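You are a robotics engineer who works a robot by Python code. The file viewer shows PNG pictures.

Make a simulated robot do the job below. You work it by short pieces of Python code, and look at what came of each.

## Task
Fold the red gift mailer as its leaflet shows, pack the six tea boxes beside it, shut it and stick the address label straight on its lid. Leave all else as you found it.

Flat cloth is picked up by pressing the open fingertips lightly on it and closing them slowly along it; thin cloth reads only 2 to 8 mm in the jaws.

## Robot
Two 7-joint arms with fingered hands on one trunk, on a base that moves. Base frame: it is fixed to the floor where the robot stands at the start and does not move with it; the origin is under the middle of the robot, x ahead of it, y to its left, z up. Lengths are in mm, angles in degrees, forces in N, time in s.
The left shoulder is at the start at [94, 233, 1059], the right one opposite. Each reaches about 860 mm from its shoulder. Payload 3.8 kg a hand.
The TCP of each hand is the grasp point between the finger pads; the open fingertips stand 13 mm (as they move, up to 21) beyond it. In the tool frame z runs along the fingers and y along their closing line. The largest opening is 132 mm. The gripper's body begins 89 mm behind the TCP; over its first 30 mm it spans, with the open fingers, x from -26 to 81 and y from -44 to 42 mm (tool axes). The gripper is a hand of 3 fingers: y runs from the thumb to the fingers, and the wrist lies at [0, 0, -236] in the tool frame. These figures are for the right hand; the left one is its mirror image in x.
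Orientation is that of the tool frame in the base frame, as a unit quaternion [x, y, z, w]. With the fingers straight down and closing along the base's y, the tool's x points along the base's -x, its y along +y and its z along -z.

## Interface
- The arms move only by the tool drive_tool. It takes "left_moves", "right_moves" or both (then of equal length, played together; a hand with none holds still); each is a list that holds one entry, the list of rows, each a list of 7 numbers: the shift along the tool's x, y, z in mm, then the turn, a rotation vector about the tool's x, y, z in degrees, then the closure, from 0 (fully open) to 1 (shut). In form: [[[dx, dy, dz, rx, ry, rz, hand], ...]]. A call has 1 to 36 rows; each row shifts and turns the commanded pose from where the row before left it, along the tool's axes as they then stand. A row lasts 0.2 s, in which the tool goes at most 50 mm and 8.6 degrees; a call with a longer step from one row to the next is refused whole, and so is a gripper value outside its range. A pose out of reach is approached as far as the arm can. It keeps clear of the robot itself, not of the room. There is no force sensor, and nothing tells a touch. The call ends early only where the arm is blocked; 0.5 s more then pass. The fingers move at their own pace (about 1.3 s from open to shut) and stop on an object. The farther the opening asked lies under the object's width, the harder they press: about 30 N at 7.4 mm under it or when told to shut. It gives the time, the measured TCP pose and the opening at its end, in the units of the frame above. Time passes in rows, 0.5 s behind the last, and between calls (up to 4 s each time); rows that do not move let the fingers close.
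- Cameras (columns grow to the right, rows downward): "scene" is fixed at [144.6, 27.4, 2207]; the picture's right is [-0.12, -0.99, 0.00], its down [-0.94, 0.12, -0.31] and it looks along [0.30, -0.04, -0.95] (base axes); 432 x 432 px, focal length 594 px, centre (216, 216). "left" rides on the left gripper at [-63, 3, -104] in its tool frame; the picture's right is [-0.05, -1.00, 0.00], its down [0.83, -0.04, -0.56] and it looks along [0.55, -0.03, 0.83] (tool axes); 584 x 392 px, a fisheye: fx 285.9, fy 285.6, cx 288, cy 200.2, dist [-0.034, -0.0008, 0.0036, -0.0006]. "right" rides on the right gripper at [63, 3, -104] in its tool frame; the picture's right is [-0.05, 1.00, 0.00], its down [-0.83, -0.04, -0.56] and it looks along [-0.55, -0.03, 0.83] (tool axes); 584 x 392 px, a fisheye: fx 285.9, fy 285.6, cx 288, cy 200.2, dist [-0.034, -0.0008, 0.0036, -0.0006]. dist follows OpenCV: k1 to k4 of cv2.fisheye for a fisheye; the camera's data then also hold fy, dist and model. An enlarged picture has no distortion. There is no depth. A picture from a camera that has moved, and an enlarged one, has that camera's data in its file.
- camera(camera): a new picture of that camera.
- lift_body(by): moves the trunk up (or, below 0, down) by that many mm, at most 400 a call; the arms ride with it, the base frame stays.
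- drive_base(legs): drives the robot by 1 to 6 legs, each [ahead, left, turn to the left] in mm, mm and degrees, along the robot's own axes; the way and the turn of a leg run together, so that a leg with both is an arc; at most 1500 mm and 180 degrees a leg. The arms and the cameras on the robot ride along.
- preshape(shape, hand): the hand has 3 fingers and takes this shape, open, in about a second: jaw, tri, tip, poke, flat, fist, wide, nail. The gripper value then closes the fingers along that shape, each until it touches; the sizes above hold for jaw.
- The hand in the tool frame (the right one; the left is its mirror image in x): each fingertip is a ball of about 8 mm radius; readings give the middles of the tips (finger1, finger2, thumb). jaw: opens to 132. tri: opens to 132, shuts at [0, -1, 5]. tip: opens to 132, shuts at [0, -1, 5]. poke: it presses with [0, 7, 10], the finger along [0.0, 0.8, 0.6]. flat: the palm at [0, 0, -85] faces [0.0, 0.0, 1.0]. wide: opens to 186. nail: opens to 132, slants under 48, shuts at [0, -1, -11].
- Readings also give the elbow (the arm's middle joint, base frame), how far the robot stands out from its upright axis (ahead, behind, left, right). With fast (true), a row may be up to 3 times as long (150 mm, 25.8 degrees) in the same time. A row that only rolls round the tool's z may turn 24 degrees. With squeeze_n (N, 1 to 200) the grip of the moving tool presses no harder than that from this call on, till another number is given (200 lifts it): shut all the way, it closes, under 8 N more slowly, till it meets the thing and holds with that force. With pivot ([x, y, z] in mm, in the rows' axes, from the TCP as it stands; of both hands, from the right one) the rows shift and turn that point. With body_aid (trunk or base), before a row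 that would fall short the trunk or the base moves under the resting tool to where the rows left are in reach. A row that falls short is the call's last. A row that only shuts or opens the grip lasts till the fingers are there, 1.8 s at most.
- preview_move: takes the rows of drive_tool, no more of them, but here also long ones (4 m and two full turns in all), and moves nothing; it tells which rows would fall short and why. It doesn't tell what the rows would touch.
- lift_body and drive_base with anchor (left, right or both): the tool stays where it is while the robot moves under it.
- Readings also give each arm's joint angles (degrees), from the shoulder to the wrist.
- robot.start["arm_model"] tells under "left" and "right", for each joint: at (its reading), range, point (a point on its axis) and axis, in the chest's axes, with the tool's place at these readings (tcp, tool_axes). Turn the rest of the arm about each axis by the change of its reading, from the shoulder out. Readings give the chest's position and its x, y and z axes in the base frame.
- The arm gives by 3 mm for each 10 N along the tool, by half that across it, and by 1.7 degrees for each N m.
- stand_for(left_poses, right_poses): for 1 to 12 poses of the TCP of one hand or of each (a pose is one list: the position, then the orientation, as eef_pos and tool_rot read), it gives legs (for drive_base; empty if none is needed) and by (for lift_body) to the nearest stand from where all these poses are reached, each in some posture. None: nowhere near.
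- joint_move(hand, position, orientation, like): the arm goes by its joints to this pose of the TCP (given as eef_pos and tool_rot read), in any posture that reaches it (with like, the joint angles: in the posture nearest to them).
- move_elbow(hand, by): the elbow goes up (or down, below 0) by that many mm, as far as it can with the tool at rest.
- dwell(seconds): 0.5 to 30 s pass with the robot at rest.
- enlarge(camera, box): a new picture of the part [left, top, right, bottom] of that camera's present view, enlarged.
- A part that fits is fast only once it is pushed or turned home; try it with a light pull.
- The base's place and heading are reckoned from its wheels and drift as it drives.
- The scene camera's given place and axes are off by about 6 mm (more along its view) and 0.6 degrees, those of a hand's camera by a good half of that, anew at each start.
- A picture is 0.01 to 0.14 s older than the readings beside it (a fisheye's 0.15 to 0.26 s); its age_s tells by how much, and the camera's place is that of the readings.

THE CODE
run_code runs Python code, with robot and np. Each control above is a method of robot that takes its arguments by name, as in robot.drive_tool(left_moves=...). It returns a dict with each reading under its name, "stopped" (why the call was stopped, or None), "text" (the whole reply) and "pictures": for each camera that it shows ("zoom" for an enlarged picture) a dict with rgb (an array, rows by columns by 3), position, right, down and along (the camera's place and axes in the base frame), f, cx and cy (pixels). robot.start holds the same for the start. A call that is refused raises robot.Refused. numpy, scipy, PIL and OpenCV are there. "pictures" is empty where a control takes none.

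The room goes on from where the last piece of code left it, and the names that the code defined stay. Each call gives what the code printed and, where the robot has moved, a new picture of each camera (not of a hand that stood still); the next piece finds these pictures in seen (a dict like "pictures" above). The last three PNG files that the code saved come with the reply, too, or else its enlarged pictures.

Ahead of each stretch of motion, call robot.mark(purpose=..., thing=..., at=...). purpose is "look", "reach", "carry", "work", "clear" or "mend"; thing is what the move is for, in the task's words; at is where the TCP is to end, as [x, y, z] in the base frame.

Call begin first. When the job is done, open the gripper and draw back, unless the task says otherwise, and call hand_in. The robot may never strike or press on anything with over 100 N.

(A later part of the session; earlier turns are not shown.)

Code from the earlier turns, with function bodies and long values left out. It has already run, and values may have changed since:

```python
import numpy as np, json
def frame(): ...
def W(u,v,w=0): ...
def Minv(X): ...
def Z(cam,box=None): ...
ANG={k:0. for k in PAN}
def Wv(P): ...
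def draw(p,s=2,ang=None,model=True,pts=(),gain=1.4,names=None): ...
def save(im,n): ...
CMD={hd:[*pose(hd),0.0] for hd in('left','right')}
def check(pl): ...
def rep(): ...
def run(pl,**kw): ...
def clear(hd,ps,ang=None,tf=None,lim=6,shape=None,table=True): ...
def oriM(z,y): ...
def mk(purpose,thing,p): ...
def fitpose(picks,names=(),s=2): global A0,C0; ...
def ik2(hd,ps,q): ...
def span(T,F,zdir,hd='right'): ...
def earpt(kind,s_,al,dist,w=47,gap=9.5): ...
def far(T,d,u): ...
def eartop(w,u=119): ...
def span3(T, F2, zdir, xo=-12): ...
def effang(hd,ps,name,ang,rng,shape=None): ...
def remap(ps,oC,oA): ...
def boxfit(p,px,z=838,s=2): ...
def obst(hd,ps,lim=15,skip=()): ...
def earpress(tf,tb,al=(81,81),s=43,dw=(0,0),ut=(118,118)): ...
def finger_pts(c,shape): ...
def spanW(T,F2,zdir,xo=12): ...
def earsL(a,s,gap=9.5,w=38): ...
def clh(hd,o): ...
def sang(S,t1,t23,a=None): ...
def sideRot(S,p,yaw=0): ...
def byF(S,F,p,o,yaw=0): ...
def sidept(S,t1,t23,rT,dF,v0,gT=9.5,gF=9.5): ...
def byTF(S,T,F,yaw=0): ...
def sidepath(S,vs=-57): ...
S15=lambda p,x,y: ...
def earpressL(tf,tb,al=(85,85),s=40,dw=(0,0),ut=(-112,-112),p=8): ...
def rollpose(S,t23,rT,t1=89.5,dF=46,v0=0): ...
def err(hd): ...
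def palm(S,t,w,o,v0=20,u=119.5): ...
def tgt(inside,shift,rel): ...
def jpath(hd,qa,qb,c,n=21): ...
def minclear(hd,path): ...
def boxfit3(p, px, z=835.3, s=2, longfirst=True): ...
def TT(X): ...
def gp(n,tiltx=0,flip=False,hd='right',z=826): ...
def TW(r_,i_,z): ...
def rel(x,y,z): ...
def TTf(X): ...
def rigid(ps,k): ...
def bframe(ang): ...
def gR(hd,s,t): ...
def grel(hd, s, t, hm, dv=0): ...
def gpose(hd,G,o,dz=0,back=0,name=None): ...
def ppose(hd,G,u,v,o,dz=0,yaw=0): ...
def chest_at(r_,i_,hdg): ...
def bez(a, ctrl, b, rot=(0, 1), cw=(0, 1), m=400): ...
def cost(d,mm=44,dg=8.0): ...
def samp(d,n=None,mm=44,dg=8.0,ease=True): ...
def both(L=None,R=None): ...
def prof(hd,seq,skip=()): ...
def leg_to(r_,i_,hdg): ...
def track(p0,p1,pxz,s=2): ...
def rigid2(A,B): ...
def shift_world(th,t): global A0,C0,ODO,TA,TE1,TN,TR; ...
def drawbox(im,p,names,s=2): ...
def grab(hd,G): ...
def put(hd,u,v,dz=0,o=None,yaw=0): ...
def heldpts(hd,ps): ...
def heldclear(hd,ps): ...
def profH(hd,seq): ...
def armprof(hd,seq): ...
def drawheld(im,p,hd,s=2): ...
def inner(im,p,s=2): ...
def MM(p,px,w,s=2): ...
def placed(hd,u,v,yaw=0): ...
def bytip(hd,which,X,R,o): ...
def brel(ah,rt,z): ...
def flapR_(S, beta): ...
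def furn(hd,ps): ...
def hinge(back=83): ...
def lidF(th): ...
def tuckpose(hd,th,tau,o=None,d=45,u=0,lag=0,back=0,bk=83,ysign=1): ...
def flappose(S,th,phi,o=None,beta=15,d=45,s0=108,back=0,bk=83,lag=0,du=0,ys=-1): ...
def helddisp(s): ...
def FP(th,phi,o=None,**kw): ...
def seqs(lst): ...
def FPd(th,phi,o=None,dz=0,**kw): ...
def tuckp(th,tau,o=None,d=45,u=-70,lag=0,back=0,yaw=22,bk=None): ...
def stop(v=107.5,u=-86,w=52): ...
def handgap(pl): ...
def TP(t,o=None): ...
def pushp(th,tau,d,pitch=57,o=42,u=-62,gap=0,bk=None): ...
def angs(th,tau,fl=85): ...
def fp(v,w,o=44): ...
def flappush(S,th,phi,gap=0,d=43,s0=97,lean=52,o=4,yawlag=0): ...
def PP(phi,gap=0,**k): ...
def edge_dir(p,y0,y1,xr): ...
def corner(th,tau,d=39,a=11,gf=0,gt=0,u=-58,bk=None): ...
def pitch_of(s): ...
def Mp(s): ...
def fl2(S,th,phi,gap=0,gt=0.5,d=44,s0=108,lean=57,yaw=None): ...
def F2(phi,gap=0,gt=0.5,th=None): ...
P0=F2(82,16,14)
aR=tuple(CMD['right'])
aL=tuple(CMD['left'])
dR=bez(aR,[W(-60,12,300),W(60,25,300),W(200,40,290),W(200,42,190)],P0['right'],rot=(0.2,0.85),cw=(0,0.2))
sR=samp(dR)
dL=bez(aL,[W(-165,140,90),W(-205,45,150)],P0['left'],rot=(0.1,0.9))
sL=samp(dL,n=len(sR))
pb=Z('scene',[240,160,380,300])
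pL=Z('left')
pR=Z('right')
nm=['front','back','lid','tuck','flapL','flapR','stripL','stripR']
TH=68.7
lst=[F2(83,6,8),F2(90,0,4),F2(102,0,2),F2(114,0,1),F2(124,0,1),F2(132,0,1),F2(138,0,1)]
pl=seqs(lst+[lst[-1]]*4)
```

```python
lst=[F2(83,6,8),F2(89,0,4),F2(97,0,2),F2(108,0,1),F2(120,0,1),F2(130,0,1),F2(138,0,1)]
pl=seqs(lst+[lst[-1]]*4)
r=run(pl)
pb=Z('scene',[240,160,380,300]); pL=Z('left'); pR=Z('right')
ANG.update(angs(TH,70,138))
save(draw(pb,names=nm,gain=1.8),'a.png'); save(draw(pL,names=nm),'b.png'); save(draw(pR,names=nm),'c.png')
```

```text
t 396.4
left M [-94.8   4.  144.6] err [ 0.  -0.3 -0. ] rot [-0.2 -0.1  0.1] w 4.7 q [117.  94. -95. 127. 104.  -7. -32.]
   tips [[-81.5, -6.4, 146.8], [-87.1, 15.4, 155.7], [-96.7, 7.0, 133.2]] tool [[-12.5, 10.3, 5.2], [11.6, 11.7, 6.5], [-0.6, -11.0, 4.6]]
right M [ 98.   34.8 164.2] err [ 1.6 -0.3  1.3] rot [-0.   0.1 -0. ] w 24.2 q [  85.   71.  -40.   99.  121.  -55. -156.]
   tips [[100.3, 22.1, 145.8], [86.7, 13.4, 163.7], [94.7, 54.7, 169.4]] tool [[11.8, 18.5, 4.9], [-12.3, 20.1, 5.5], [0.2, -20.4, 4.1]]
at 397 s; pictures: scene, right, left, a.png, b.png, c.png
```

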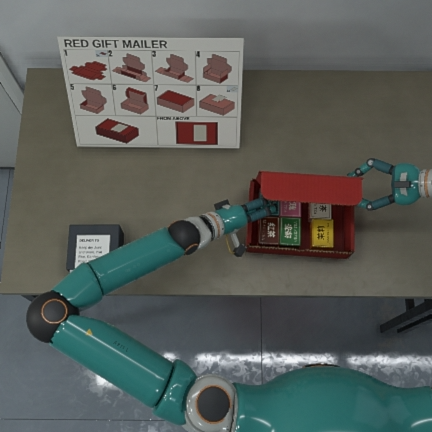

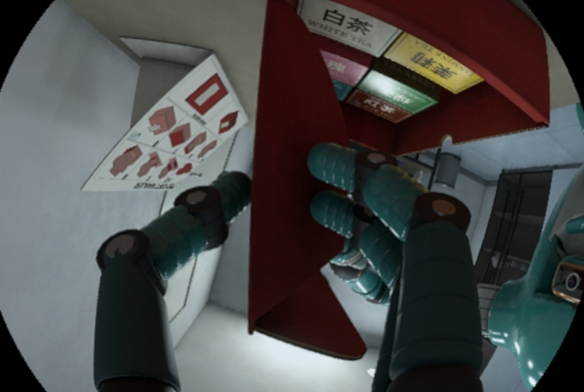

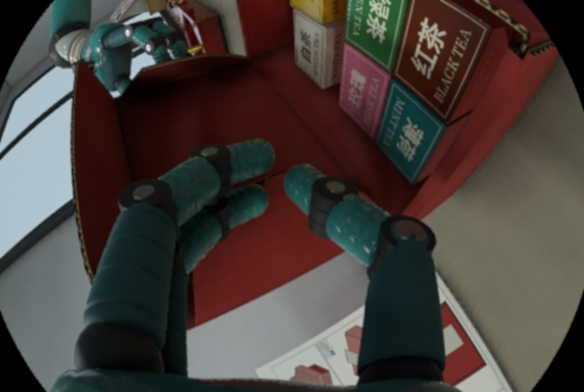

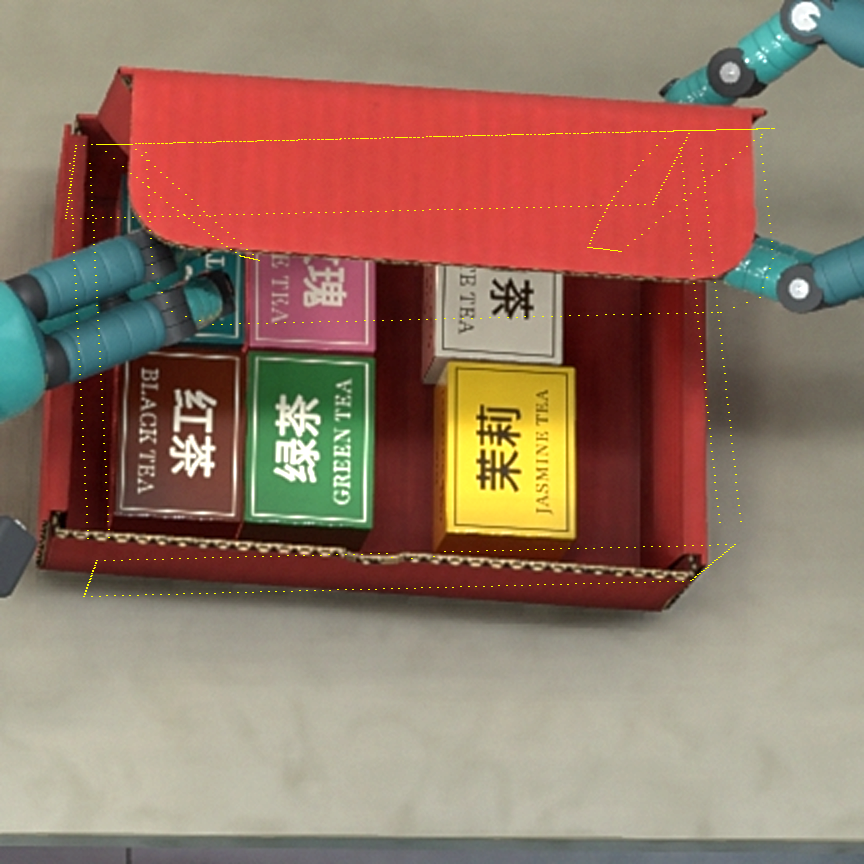

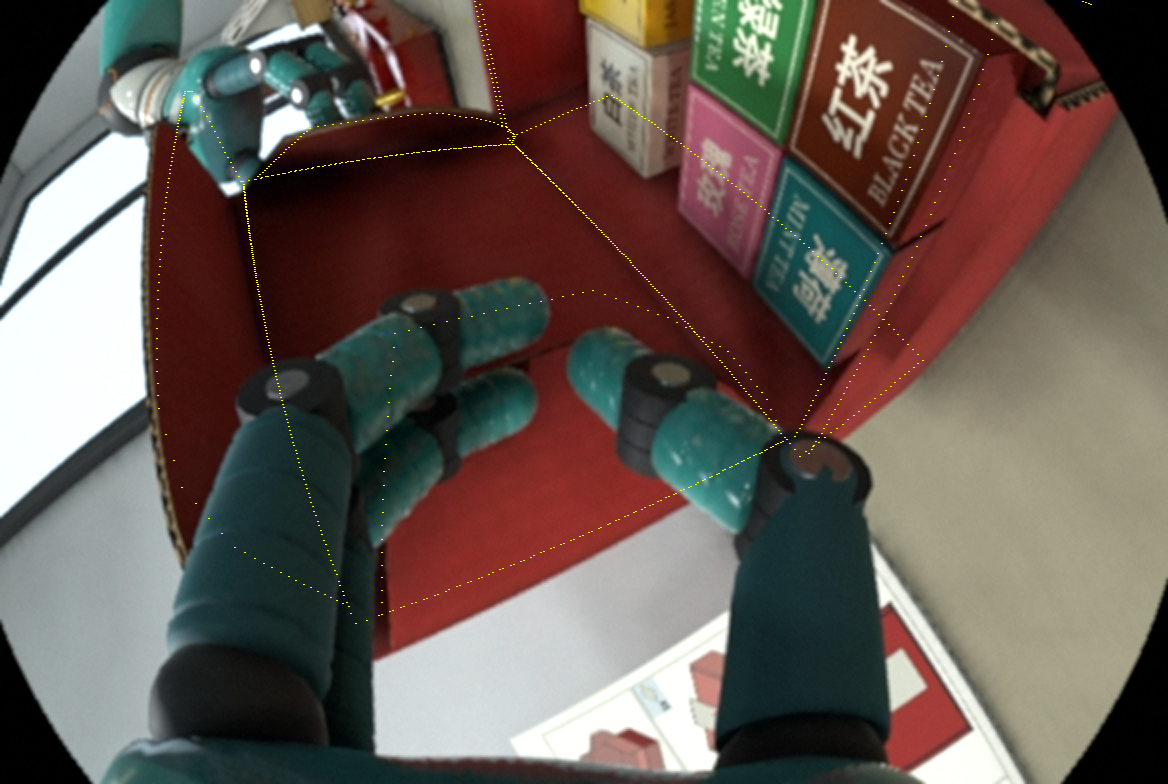

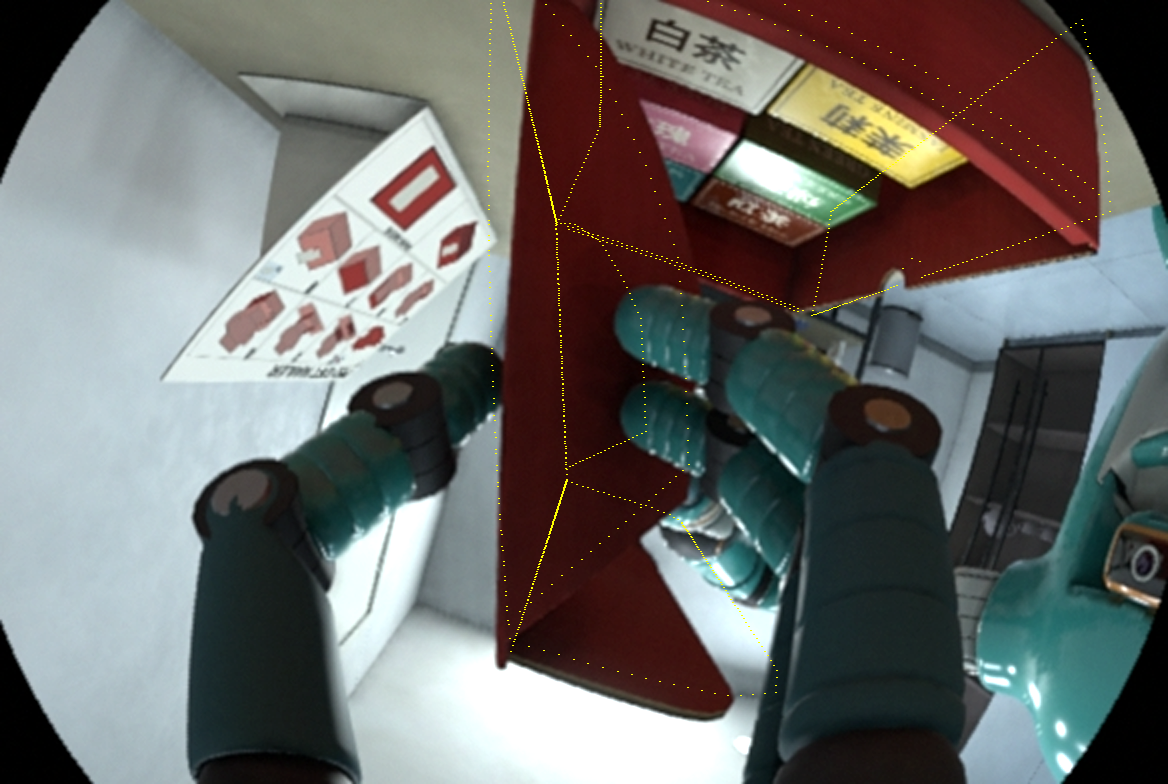

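```python
picks=[(pb,(695,577),'front',(121,-153)),(pb,(45,570),'front',(-121,-80)),(pb,(660,608),'front',(121,-80)),(pb,(58,533),'front',(-121,-153)),
(pb,(120,70),'lid',(-113,307)),(pb,(768,110),'lid',(113,307)),(pb,(82,116),'back',(-121,153)),(pR,(503,665),'lid',(113,307)),(pR,(1097,248),'front',(121,-153))]
fitpose(picks,['back','lid'])
print(180-ANG['back']-ANG['lid'])
ANG['flapL']=ANG['flapR']=134; ANG['tuck']=72
save(draw(pb,names=nm,gain=1.8),'a.png'); save(draw(pL,names=nm,gain=2.2),'b.png'); save(draw(pR,names=nm,gain=2.2),'c.png'); rep()
```

```text
{'back': np.float64(86.3), 'lid': np.float64(19.5)} [-6.4 -0.9 -5.7] res [0.5 1.  2.2 0.6 1.3 1.9 0.8 2.6 1.7]
C0 [ 559.6 -232.2] A0 -10.98 edge [-193.8 -178.6 -163.3]
74.28702636095312
left M [-88.5  -3.9 144.6] err [ 0.1 -0.3 -0. ] rot [-0.2 -0.2  0.1] w 4.7 q [117.  94. -95. 127. 104.  -7. -32.]
   tips [[-74.2, -12.9, 146.8], [-81.9, 8.2, 155.7], [-90.6, -1.0, 133.2]] tool [[-12.5, 10.3, 5.2], [11.6, 11.7, 6.5], [-0.6, -11.0, 4.6]]
right M [100.4  45.8 164.2] err [ 1.6 -0.1  1.3] rot [-0.   0.1 -0. ] w 24.2 q [  85.   71.  -40.   99.  121.  -55. -156.]
   tips [[103.9, 33.4, 145.8], [91.2, 23.4, 163.7], [95.2, 65.2, 169.4]] tool [[11.8, 18.5, 4.9], [-12.3, 20.1, 5.5], [0.2, -20.4, 4.1]]
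at 397 s; pictures: a.png, b.png, c.png
```

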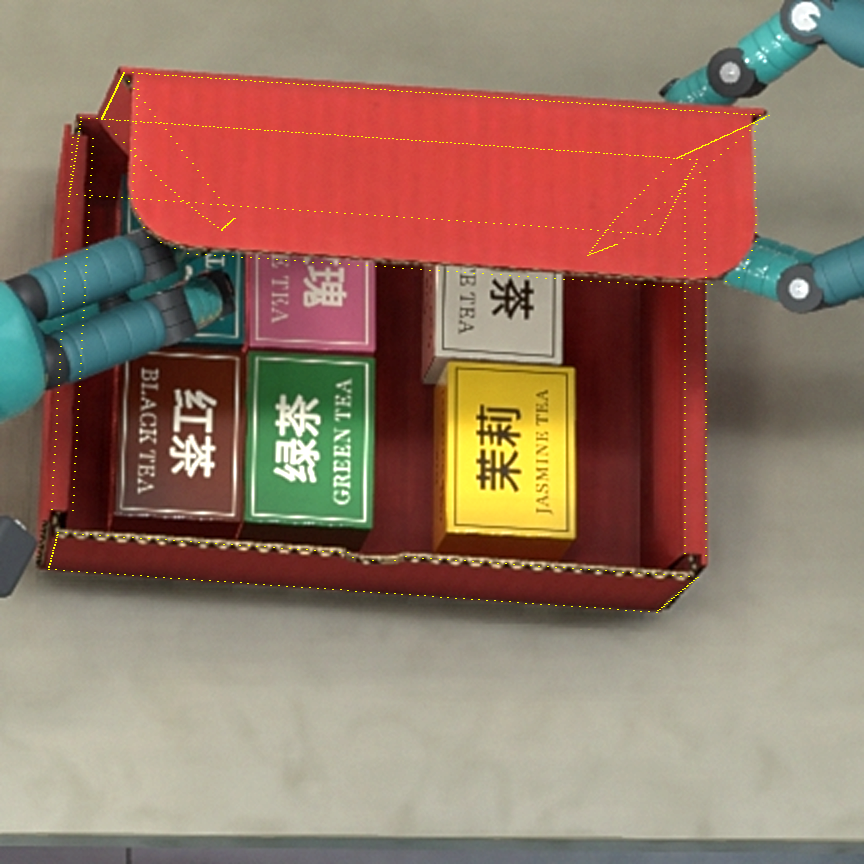

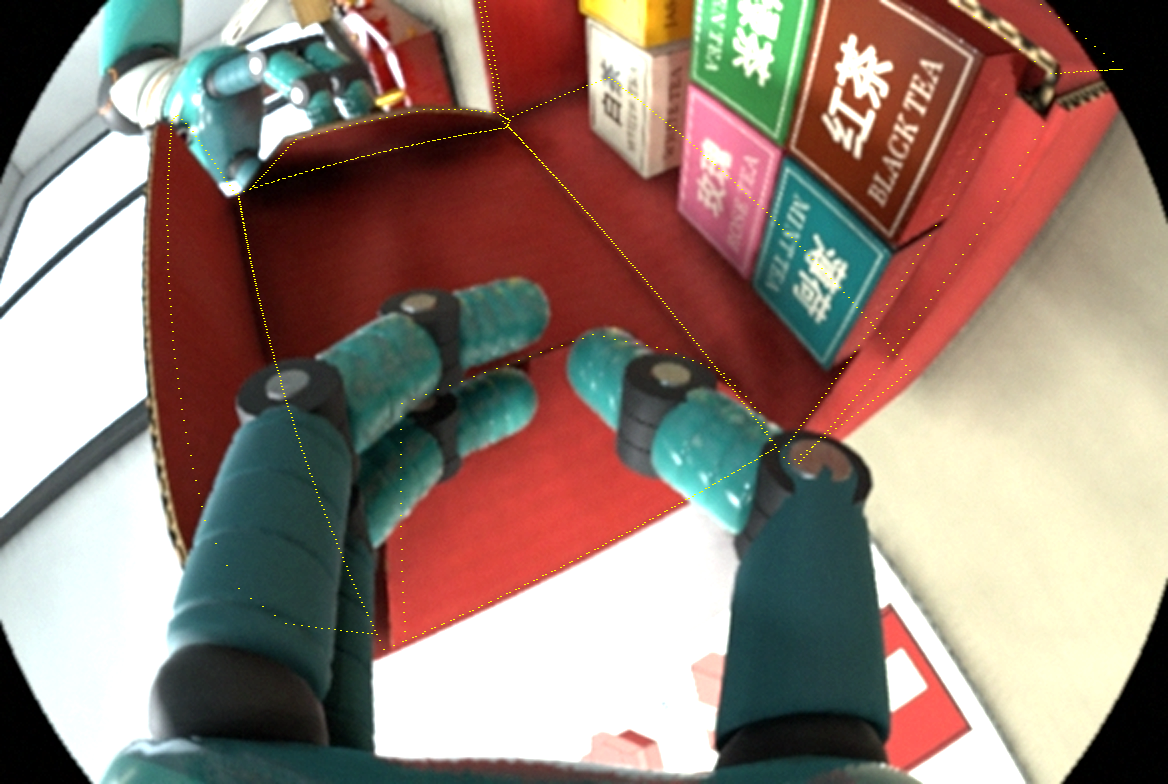

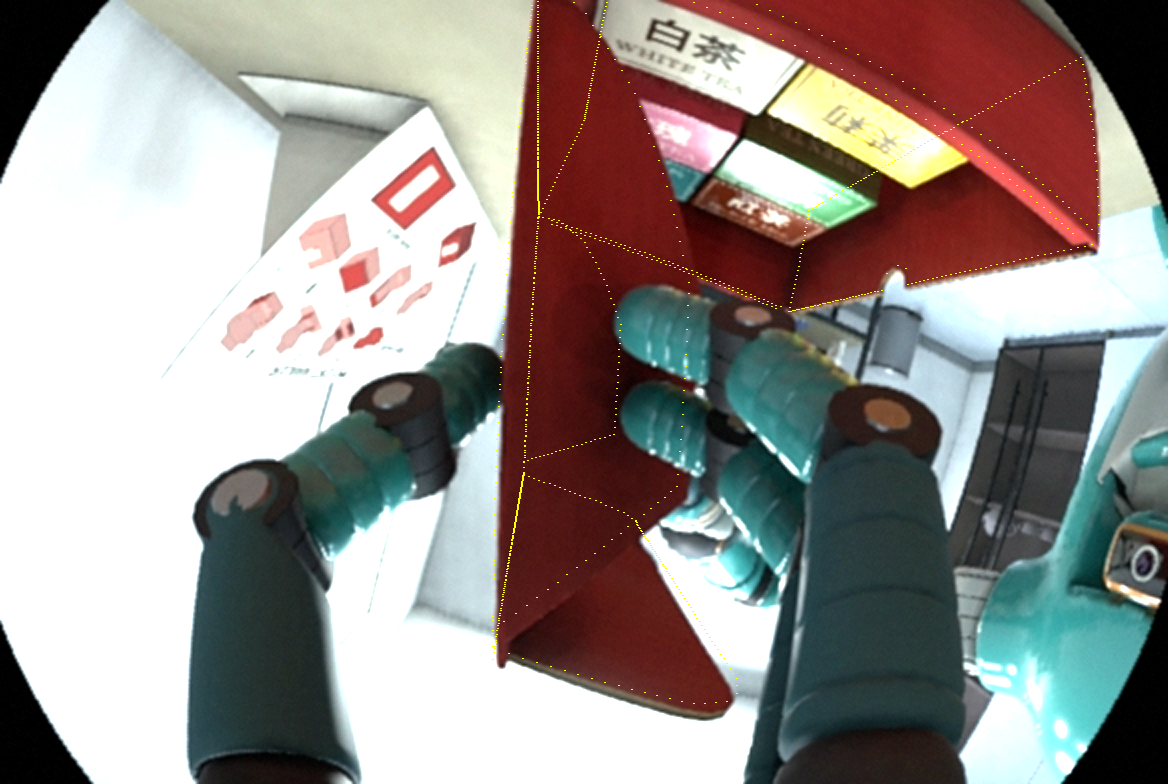

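```python
TH=73.0
e=F2(84,12,6)
sL=samp(bez(tuple(CMD['left']),[W(-120,-8,146)],e['left']),mm=22); sR=samp(bez(tuple(CMD['right']),[W(125,42,164)],e['right']),n=len(sL),mm=22); sL=samp(bez(tuple(CMD['left']),[W(-120,-8,146)],e['left']),n=len(sR),mm=22)
pl=both(sL,sR); print(len(sL),Mp(e['left']),Mp(e['right']))
mk('clear','lid flaps of the red gift mailer',e['right'][0])
r=run(pl)
pb=Z('scene',[240,160,380,300]); pL=Z('left'); pR=Z('right')
ANG.update(angs(TH,70,95))
save(draw(pb,names=nm,gain=1.8),'a.png'); save(draw(pL,names=nm),'b.png'); save(draw(pR,names=nm),'c.png')
```

```text
5 (array([-149.,   16.,  152.]), array([ 0.83,  0.08, -0.55]), array([ 0.54, -0.3 ,  0.79]), 0.98) (array([149.,  42., 166.]), array([-0.84,  0.16, -0.52]), array([ 0.  , -0.96, -0.29]), np.float64(0.69))
t 398.1
left M [-148.7   15.5  152.5] err [-0.1 -0.5  0.2] rot [ 0.  -0.1 -0. ] w 4.8 q [100.  84. -68.  93. 149. -60. -91.]
   tips [[-140.1, 0.9, 154.1], [-138.4, 24.0, 161.0], [-150.8, 18.6, 141.2]] tool [[-12.5, 10.3, 5.2], [11.7, 9.7, 4.6], [-0.6, -11.0, 4.6]]
right M [149.   42.2 165.1] err [ 0.3  0.4 -1.1] rot [ 0.5  0.1 -0.2] w 40.7 q [  80.   78.  -37.  102.  124.  -54. -154.]
   tips [[151.3, 18.5, 143.7], [138.3, 11.7, 163.4], [145.9, 70.7, 171.6]] tool [[12.5, 29.0, 5.2], [-12.1, 29.6, 4.8], [0.2, -29.2, 4.0]]
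at 398 s; pictures: scene, right, left, a.png, b.png, c.png
```

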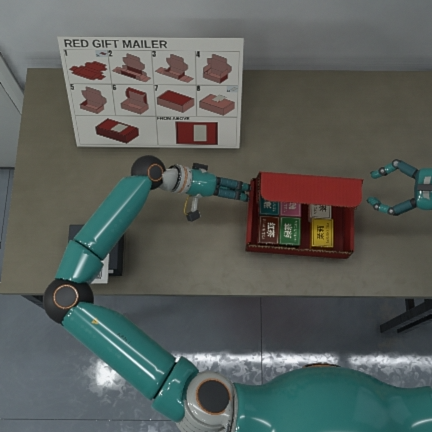

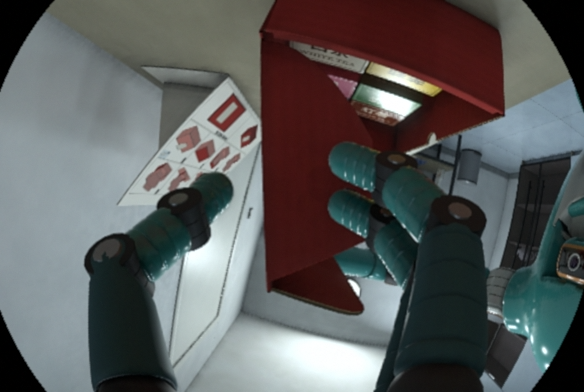

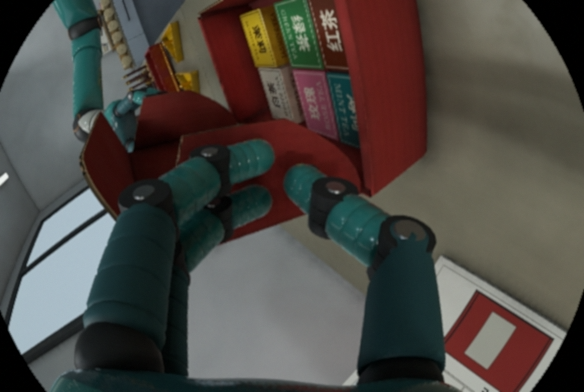

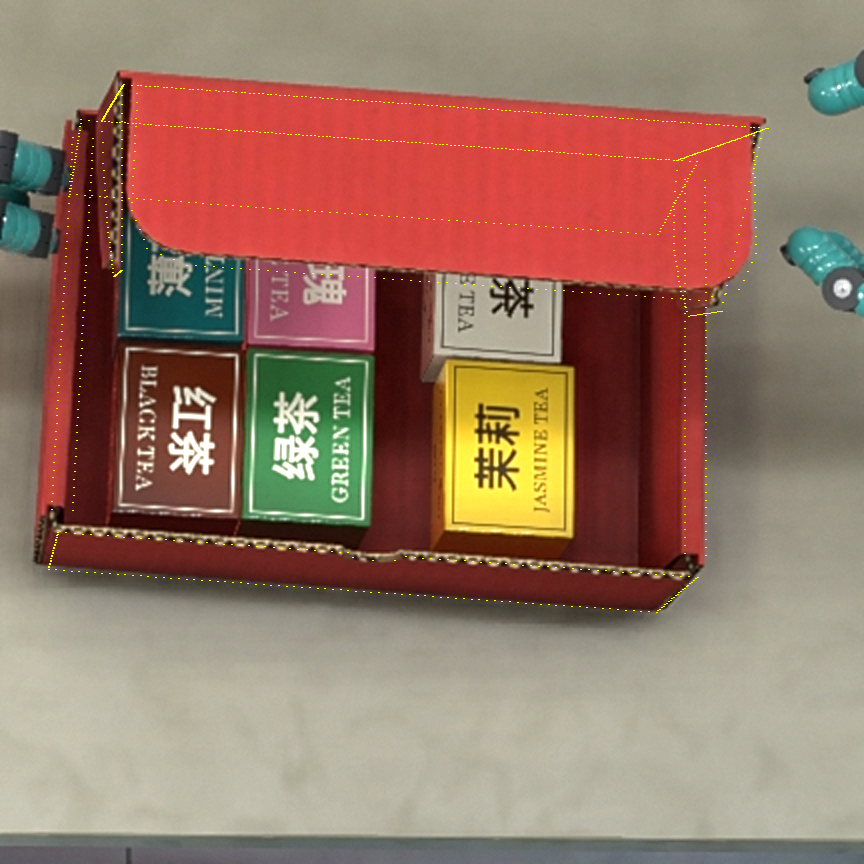

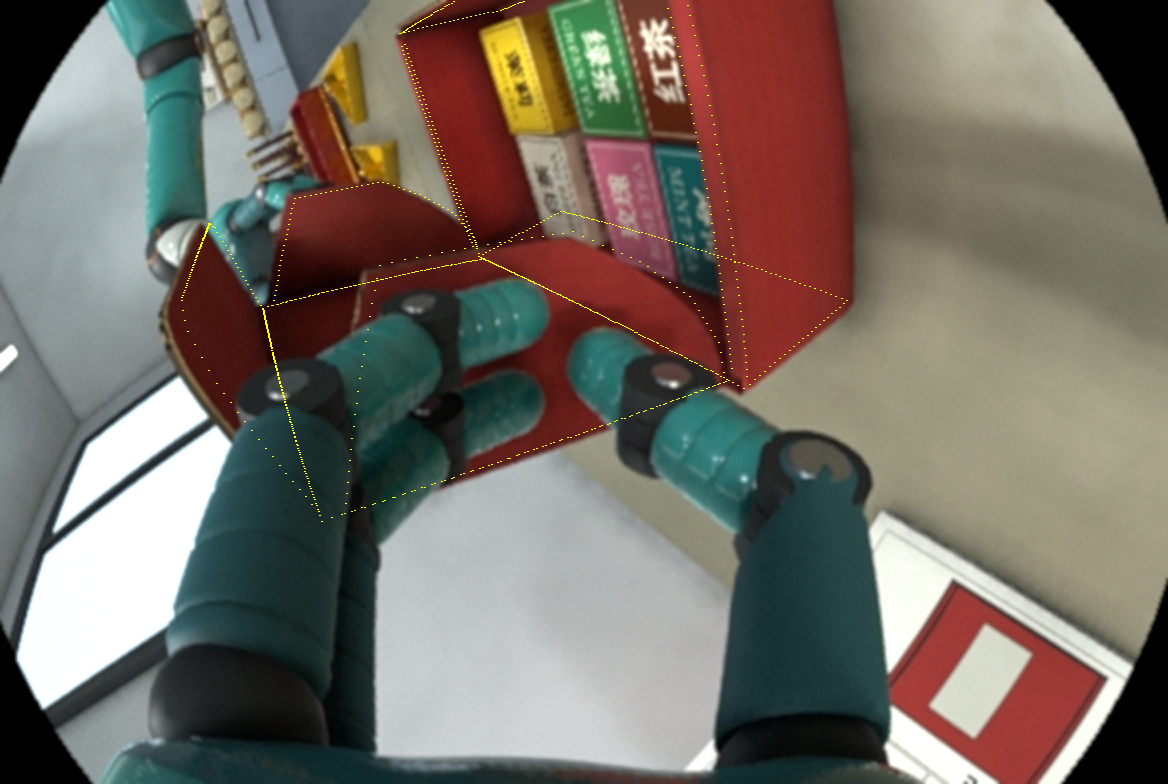

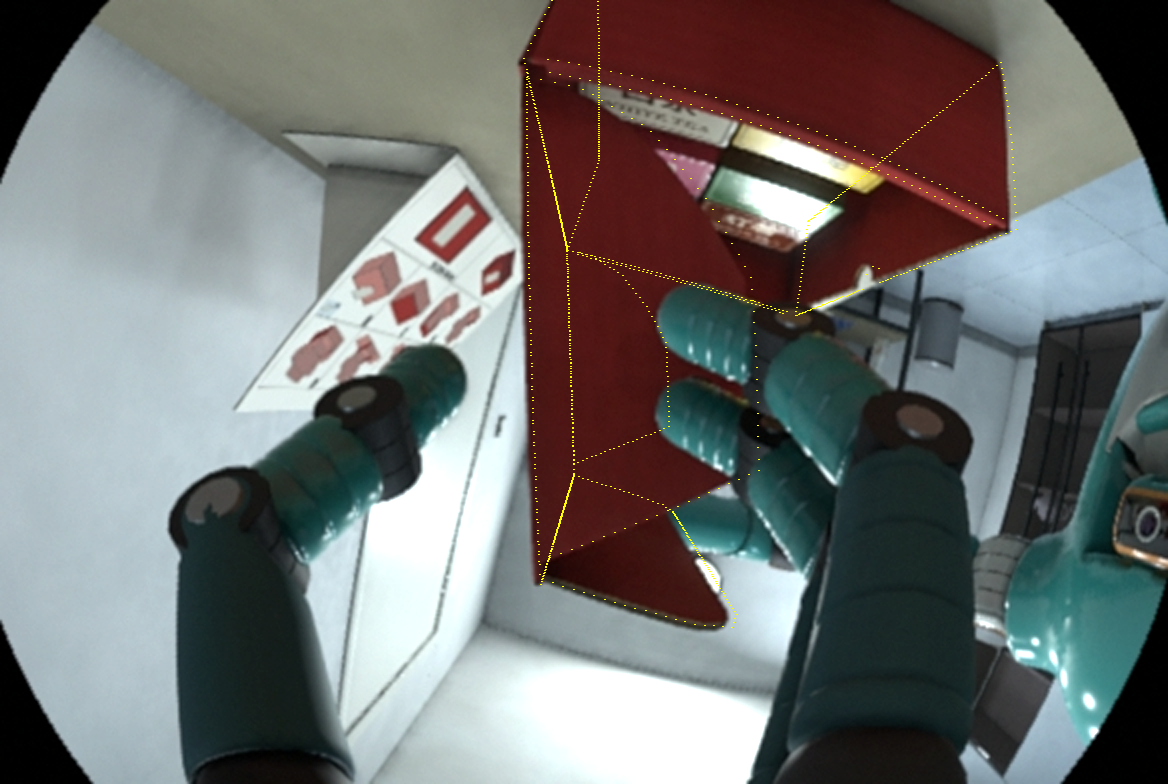

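```python
picks=[(pb,(694,577),'front',(121,-153)),(pb,(44,565),'front',(-121,-80)),(pb,(659,608),'front',(121,-80)),(pb,(56,527),'front',(-121,-153)),
(pb,(119,74),'lid',(-113,307)),(pb,(766,120),'lid',(113,307)),(pb,(80,113),'back',(-121,153)),(pR,(540,582),'lid',(113,307)),(pR,(1008,232),'front',(121,-153)),
(pb,(117,268),'flapL',(-177,277)),(pb,(715,305),'flapR',(177,277)),(pL,(362,271),'flapL',(-177,277)),(pL,(292,197),'flapR',(177,277)),(pL,(745,390),'back',(-121,153)),(pR,(521,62),'back',(121,153))]
fitpose(picks,['back','lid','flapL','flapR'])
TH=180-ANG['back']-ANG['lid']; print(TH)
pz=Z('scene',[245,168,285,218]); pz2=Z('scene',[330,172,370,222])
ANG['tuck']=68
save(draw(pb,names=nm,gain=1.8),'a.png'); save(draw(pz,names=nm,gain=2),'b.png'); save(draw(pz2,names=nm,gain=2),'c.png'); rep()
```

```text
{'back': np.float64(88.1), 'lid': np.float64(18.2), 'flapL': np.float64(95.0), 'flapR': np.float64(95.9)} [-0.8  1.3 -0.2] res [1.2 0.4 2.4 0.6 1.6 1.2 2.3 1.6 1.9 1.4 0.8 3.9 2.1 0.5 1.3]
C0 [ 561.  -231.7] A0 -11.14 edge [-195.9 -180.  -164.1]
73.66233751426883
left M [-148.    13.8  152.5] err [-0.1 -0.5  0.2] rot [ 0.  -0.1 -0. ] w 4.8 q [100.  84. -68.  93. 149. -60. -91.]
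   tips [[-139.3, -0.8, 154.1], [-137.7, 22.4, 161.0], [-150.1, 16.9, 141.2]] tool [[-12.5, 10.3, 5.2], [11.7, 9.7, 4.6], [-0.6, -11.0, 4.6]]
right M [149.6  41.3 165.1] err [ 0.3  0.4 -1.1] rot [ 0.5  0.1 -0.2] w 40.7 q [  80.   78.  -37.  102.  124.  -54. -154.]
   tips [[152.0, 17.6, 143.7], [139.0, 10.8, 163.4], [146.4, 69.8, 171.6]] tool [[12.5, 29.0, 5.2], [-12.1, 29.6, 4.8], [0.2, -29.2, 4.0]]
at 398 s; pictures: a.png, b.png, c.png
```

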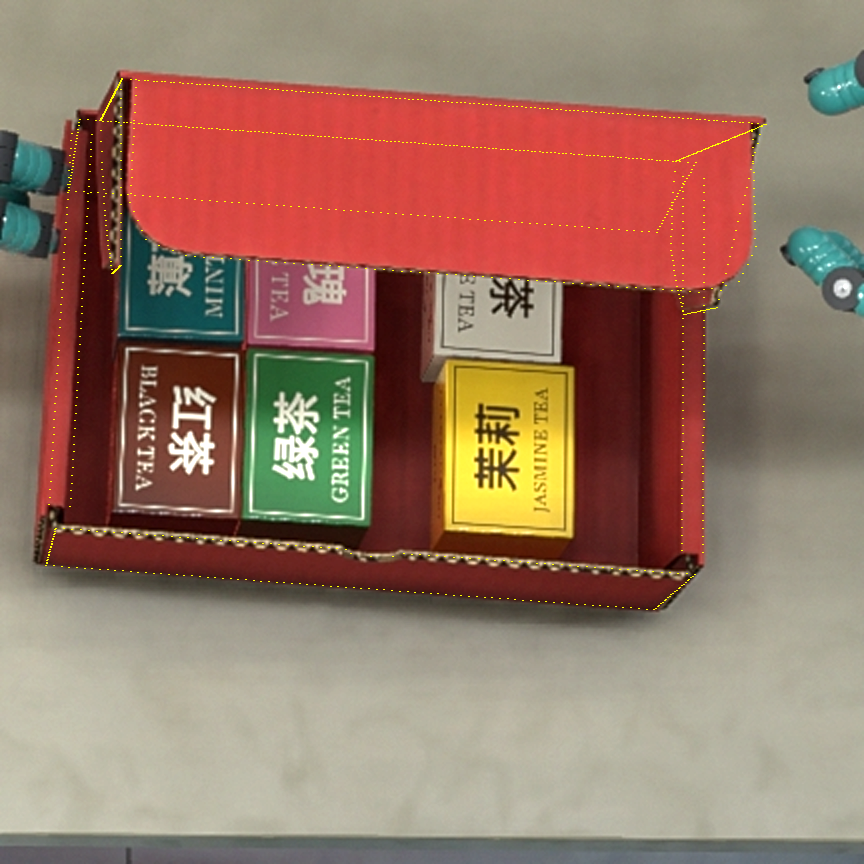

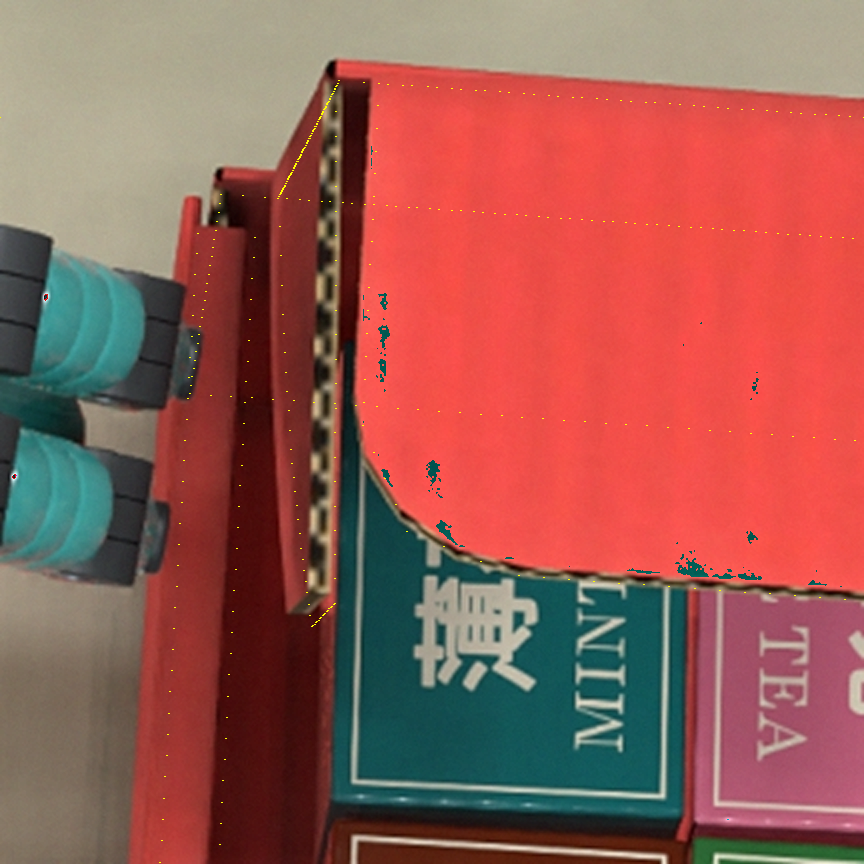

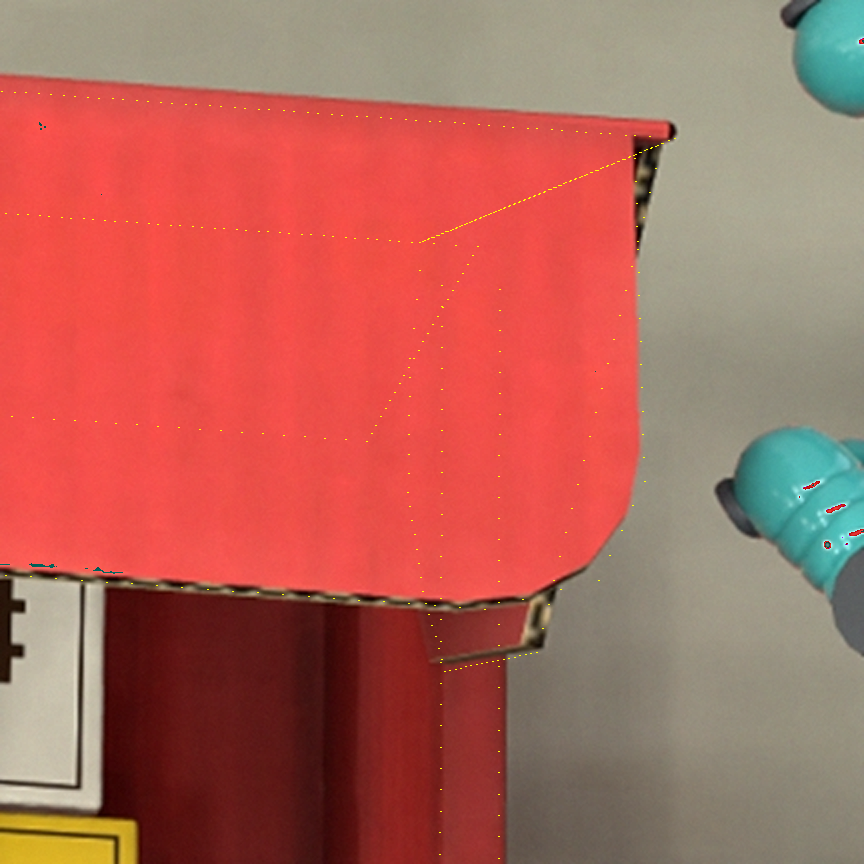

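```python
BK=87.5; U=-66
A=angs(TH,68,95)
pre=corner(TH,68,39,11,gf=9,gt=7,u=U)
dR=bez(tuple(CMD['right']),[W(200,45,200),W(190,45,310),W(40,35,310),W(U-10,28,315)],pre,rot=(0.1,0.8),cw=(0.2,0.7))
dL=bez(tuple(CMD['left']),[W(-205,40,150),W(-175,150,90)],stop(107.5),rot=(0.1,0.9))
sR=samp(dR); sL=samp(dL,n=len(sR)); pl=both(sL,sR); check(pl)
print('R',[round(min(list(clear('right',s,A,lim=60).values())+[60])) for s in sR])
print('L',[round(min(list(clear('left',s,A,lim=60).values())+[60])) for s in sL], clear('left',sL[-1],A,lim=12))
print([Minv(s[0]).round(0).tolist() for s in sR]); print([furn('left',s)['leaf'][0] for s in sL]); print(handgap(pl))
path=[(72,77),(69,84),(63,88),(56,90),(49,92),(42,94),(36,96),(30,98),(24,98),(19,96)]
cs=[corner(th,tau,39,11,u=U) for th,tau in path]
check({'right':sR+cs})
print([ (Minv(c[0]).round(0).tolist(),pitch_of(c),round((1-c[2])*132)) for c in [pre]+cs]); print(handgap({'left':[sL[-1]]*len(cs),'right':cs}))
```

```text
left 13 rows; ik err 0.0 margin 22 q [ 88.  47. -36.  61. 109. -82. -68.] elbow [-346. -178.  163.]
right 13 rows; ik err 147.3 margin 0 q [ 149.    8. -147.   16.  164. -115. -144.] elbow [ 116. -165.  379.]
right hand would fall short: row 9, 10, 11, 12 (row 9: joint 6 at its end (1 is at the shoulder); short by 7.0 mm and 2.0 degrees; no clear posture reaches the last pose from here; it does with the base 200.0 mm ahead and 0.0 to the left; it does with the tool turned by [14.0, -25.0, -10.0] degrees about the base axes; with body_aid the robot looks for a place from which the rows are in reach)
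left fingertips at the last pose, as now bent (base frame): [[669.0, -177.0, 856.0], [693.0, -181.0, 856.0], [684.0, -165.0, 841.0]]
right fingertips at the last pose, as now bent (base frame): [[577.0, -181.0, 1043.0], [581.0, -157.0, 1043.0], [630.0, -179.0, 1018.0]]
R [33, 42, 38, 36, 36, 42, 52, 58, 56, 50, 39, 15, 8]
L [24, 35, 41, 44, 44, 38, 32, 23, 14, 12, 10, 6, 2] {'back/f1tip': 3.5, 'back/f1l0': 2.4, 'back/f1l1': 8.1, 'lid/f1tip': 11.5, 'lid/f1l0': 2.4, 'lid/f1l1': 4.7, 'lid/f1l2': 11.1}
[[164.0, 42.0, 181.0], [172.0, 43.0, 212.0], [164.0, 43.0, 238.0], [147.0, 42.0, 259.0], [124.0, 41.0, 274.0], [100.0, 39.0, 285.0], [73.0, 37.0, 292.0], [46.0, 36.0, 296.0], [19.0, 34.0, 297.0], [-8.0, 33.0, 294.0], [-38.0, 32.0, 285.0], [-65.0, 32.0, 255.0], [-66.0, 33.0, 235.0]]
[198, 185, 170, 154, 138, 122, 108, 97, 88, 83, 82, 83, 85]
[282, 307, 314, 309, 294, 274, 253, 228, 203, 178, 152, 112, 94]
right 23 rows; ik err 208.3 margin 0 q [ 140.  -23.  -46.    2.   28.  -93. -110.] elbow [  -7. -266.  305.]
right hand would fall short: row 9, 10, 11, 12, 13, 14 (row 9: joint 6 at its end (1 is at the shoulder); short by 7.0 mm and 2.0 degrees; another posture of the arm reaches the last pose; with body_aid the robot looks for a place from which the rows are in reach)
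right fingertips at the last pose, as now bent (base frame): [[492.0, -164.0, 886.0], [496.0, -140.0, 885.0], [528.0, -159.0, 932.0]]
[([-66.0, 33.0, 235.0], 117, 47), ([-66.0, 23.0, 225.0], 105, 38), ([-66.0, 15.0, 219.0], 96, 38), ([-66.0, -0.0, 210.0], 87, 37), ([-66.0, -16.0, 198.0], 79, 37), ([-66.0, -30.0, 184.0], 70, 37), ([-66.0, -42.0, 169.0], 62, 36), ([-66.0, -51.0, 155.0], 54, 36), ([-66.0, -58.0, 140.0], 47, 36), ([-66.0, -64.0, 125.0], 41, 36), ([-66.0, -69.0, 112.0], 37, 36)]
[96, 98, 101, 105, 104, 104, 105, 106, 109, 111]
at 398 s; pictures: scene
```

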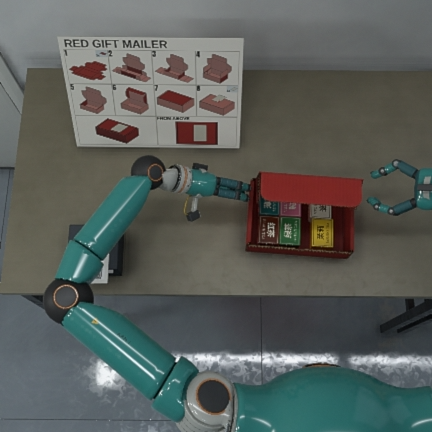

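```python
def corner2(th,tau,d=39,gf=0,gt=0,pmax=76,u=None):
    u=U if u is None else u
    c=corner(th,tau,d,11,gf,gt,u=u)
    z=frame().T@c[1][:,2]
    if np.degrees(np.arctan2(-z[2],z[1]))<=pmax: return c
    n,s=lidF(th); t=lambda x: s*np.cos(np.radians(x))+n*np.sin(np.radians(x)); K=hinge(BK)+s*154+[u,0,0]
    Fg=K+t(tau)*d-t(tau+90)*(9.3+gf); p=np.radians(pmax); y=np.array([0,-np.sin(p),-np.cos(p)])
    L=((Fg-K)@n+9.3+gt)/(y@n)
    return bytip('right','f',Wv(Fg),frame()@oriM([0,np.cos(p),-np.sin(p)],y),L-15.5)
pre=corner2(TH,68,39,gf=10,gt=4,pmax=72)
dR=bez(tuple(CMD['right']),[W(200,45,200),W(190,40,305),W(40,25,305),W(U-10,10,305)],pre,rot=(0.1,0.8),cw=(0.2,0.7))
sR=samp(dR); sL=samp(dL,n=len(sR)); pl=both(sL,sR); check(pl)
print('R',[round(min(list(clear('right',s,A,lim=60).values())+[60])) for s in sR])
path=[(73,70,3),(71,76,3),(68,82,2),(63,87,1),(56,90,0.5),(49,92,0),(42,94,0),(36,96,0),(30,98,0),(24,98,0),(19,96,0)]
cs=[corner2(th,tau,39,gt=gt,pmax=72) for th,tau,gt in path]
check({'right':sR+cs})
print([ (Minv(c[0]).round(0).tolist(),pitch_of(c),round((1-c[2])*132)) for c in [pre]+cs])
for (th,tau,gt),c in zip(path,cs): print(th,tau,clear('right',c,angs(th,tau,95),lim=4))
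```

```text
left 11 rows; ik err 0.0 margin 22 q [ 88.  48. -37.  61. 109. -81. -69.] elbow [-347. -178.  163.]
right 11 rows; ik err 0.0 margin 17 q [ 146.   29.  -80.   68.   99.  -95. -106.] elbow [ 211. -147.  421.]
every row is in reach
left fingertips at the last pose, as now bent (base frame): [[669.0, -177.0, 856.0], [692.0, -181.0, 856.0], [683.0, -165.0, 841.0]]
right fingertips at the last pose, as now bent (base frame): [[569.0, -179.0, 1043.0], [572.0, -156.0, 1043.0], [624.0, -178.0, 1062.0]]
R [34, 42, 32, 28, 27, 37, 43, 46, 44, 28, 10]
right 22 rows; ik err 0.0 margin 17 q [145.  21. -97. 116.  62. -94. -48.] elbow [ 174. -144.  394.]
every row is in reach
right fingertips at the last pose, as now bent (base frame): [[493.0, -164.0, 886.0], [497.0, -140.0, 886.0], [528.0, -159.0, 932.0]]
[([-66.0, 21.0, 256.0], 72, 27), ([-66.0, 20.0, 245.0], 72, 30), ([-66.0, 14.0, 238.0], 72, 32), ([-66.0, 7.0, 229.0], 72, 33), ([-66.0, -4.0, 217.0], 72, 34), ([-66.0, -18.0, 201.0], 72, 35), ([-66.0, -30.0, 184.0], 70, 37), ([-66.0, -42.0, 169.0], 62, 36), ([-66.0, -51.0, 155.0], 54, 36), ([-66.0, -58.0, 140.0], 47, 36), ([-66.0, -64.0, 125.0], 41, 36), ([-66.0, -69.0, 112.0], 37, 36)]
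73 70 {'tuck/f1tip': -0.3, 'tuck/f1l0': 2.7, 'tuck/f2tip': -0.3, 'tuck/f2l0': 2.7}
71 76 {'tuck/f1tip': -0.3, 'tuck/f1l0': 3.5, 'tuck/f2tip': -0.3, 'tuck/f2l0': 3.5}
68 82 {'tuck/f1tip': -0.2, 'tuck/f2tip': -0.2}
63 87 {'lid/thtip': 3.0, 'tuck/f1tip': -0.2, 'tuck/f2tip': -0.2, 'tuck/thtip': 3.0}
56 90 {'lid/thtip': 1.8, 'tuck/f1tip': -0.1, 'tuck/f2tip': -0.1, 'tuck/thtip': 2.4}
49 92 {'lid/thtip': 1.4, 'tuck/f1tip': -0.1, 'tuck/f2tip': -0.1}
42 94 {'lid/thtip': 1.4, 'tuck/f1tip': -0.1, 'tuck/f2tip': -0.1}
36 96 {'lid/thtip': 1.4, 'tuck/f1tip': -0.2, 'tuck/f2tip': -0.2}
30 98 {'lid/thtip': 1.4, 'tuck/f1tip': -0.3, 'tuck/f2tip': -0.3}
24 98 {'lid/thtip': 1.4, 'tuck/f1tip': -0.3, 'tuck/f2tip': -0.3}
19 96 {'lid/thtip': 1.5, 'tuck/f1tip': -0.3, 'tuck/f2tip': -0.3}
at 398 s; pictures: scene
```

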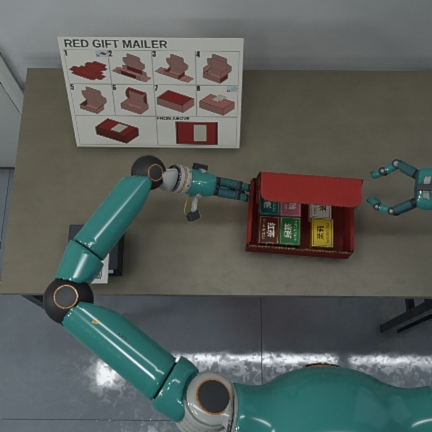

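```python
def cp(th,tau,d=39,gf=0,o=36.5,pmax=72,pitch=None,u=None):
    u=U if u is None else u
    z=frame().T@corner(th,tau,d,11,u=u)[1][:,2]; p=min(np.degrees(np.arctan2(-z[2],z[1])),pmax) if pitch is None else pitch
    return pushp(th,tau,d,pitch=p,o=o,u=u,gap=gf+0.3)
pre=cp(TH,68,gf=10)
dR=bez(tuple(CMD['right']),[W(200,45,200),W(190,40,305),W(40,25,305),W(U-10,10,305)],pre,rot=(0.1,0.8),cw=(0.2,0.7))
sR=samp(dR); sL=samp(dL,n=len(sR)); pl=both(sL,sR)
mk('reach','lid of the red gift mailer',pre[0]); r=run(pl)
pb=Z('scene',[240,160,380,300]); pL=Z('left'); pR=Z('right')
save(draw(pb,names=nm,gain=1.8),'a.png'); save(draw(pL,names=nm),'b.png'); save(draw(pR,names=nm),'c.png')
```

```text
t 400.8
left M [-85.3 107.5  52.3] err [ 0.7 -0.   0.3] rot [0.1 0.1 0.1] w 5.0 q [104.  57. -73.  62. 139. -67. -78.]
   tips [[-74.3, 95.9, 57.2], [-75.5, 119.2, 56.8], [-88.8, 106.9, 40.9]] tool [[-11.6, 10.8, 5.2], [11.7, 9.7, 4.6], [-0.6, -11.0, 4.6]]
right M [-65.3  26.7 258.8] err [0.7 0.8 0.8] rot [ 0.1  0.  -0.2] w 37.6 q [ 141.   26.  -70.   66.   90. -101. -106.]
   tips [[-53.7, 2.6, 245.6], [-77.1, 2.9, 245.7], [-64.6, 54.8, 264.3]] tool [[11.7, 27.0, 5.0], [-11.7, 26.7, 5.0], [0.6, -28.4, 3.5]]
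at 401 s; pictures: scene, right, left, a.png, b.png, c.png
```

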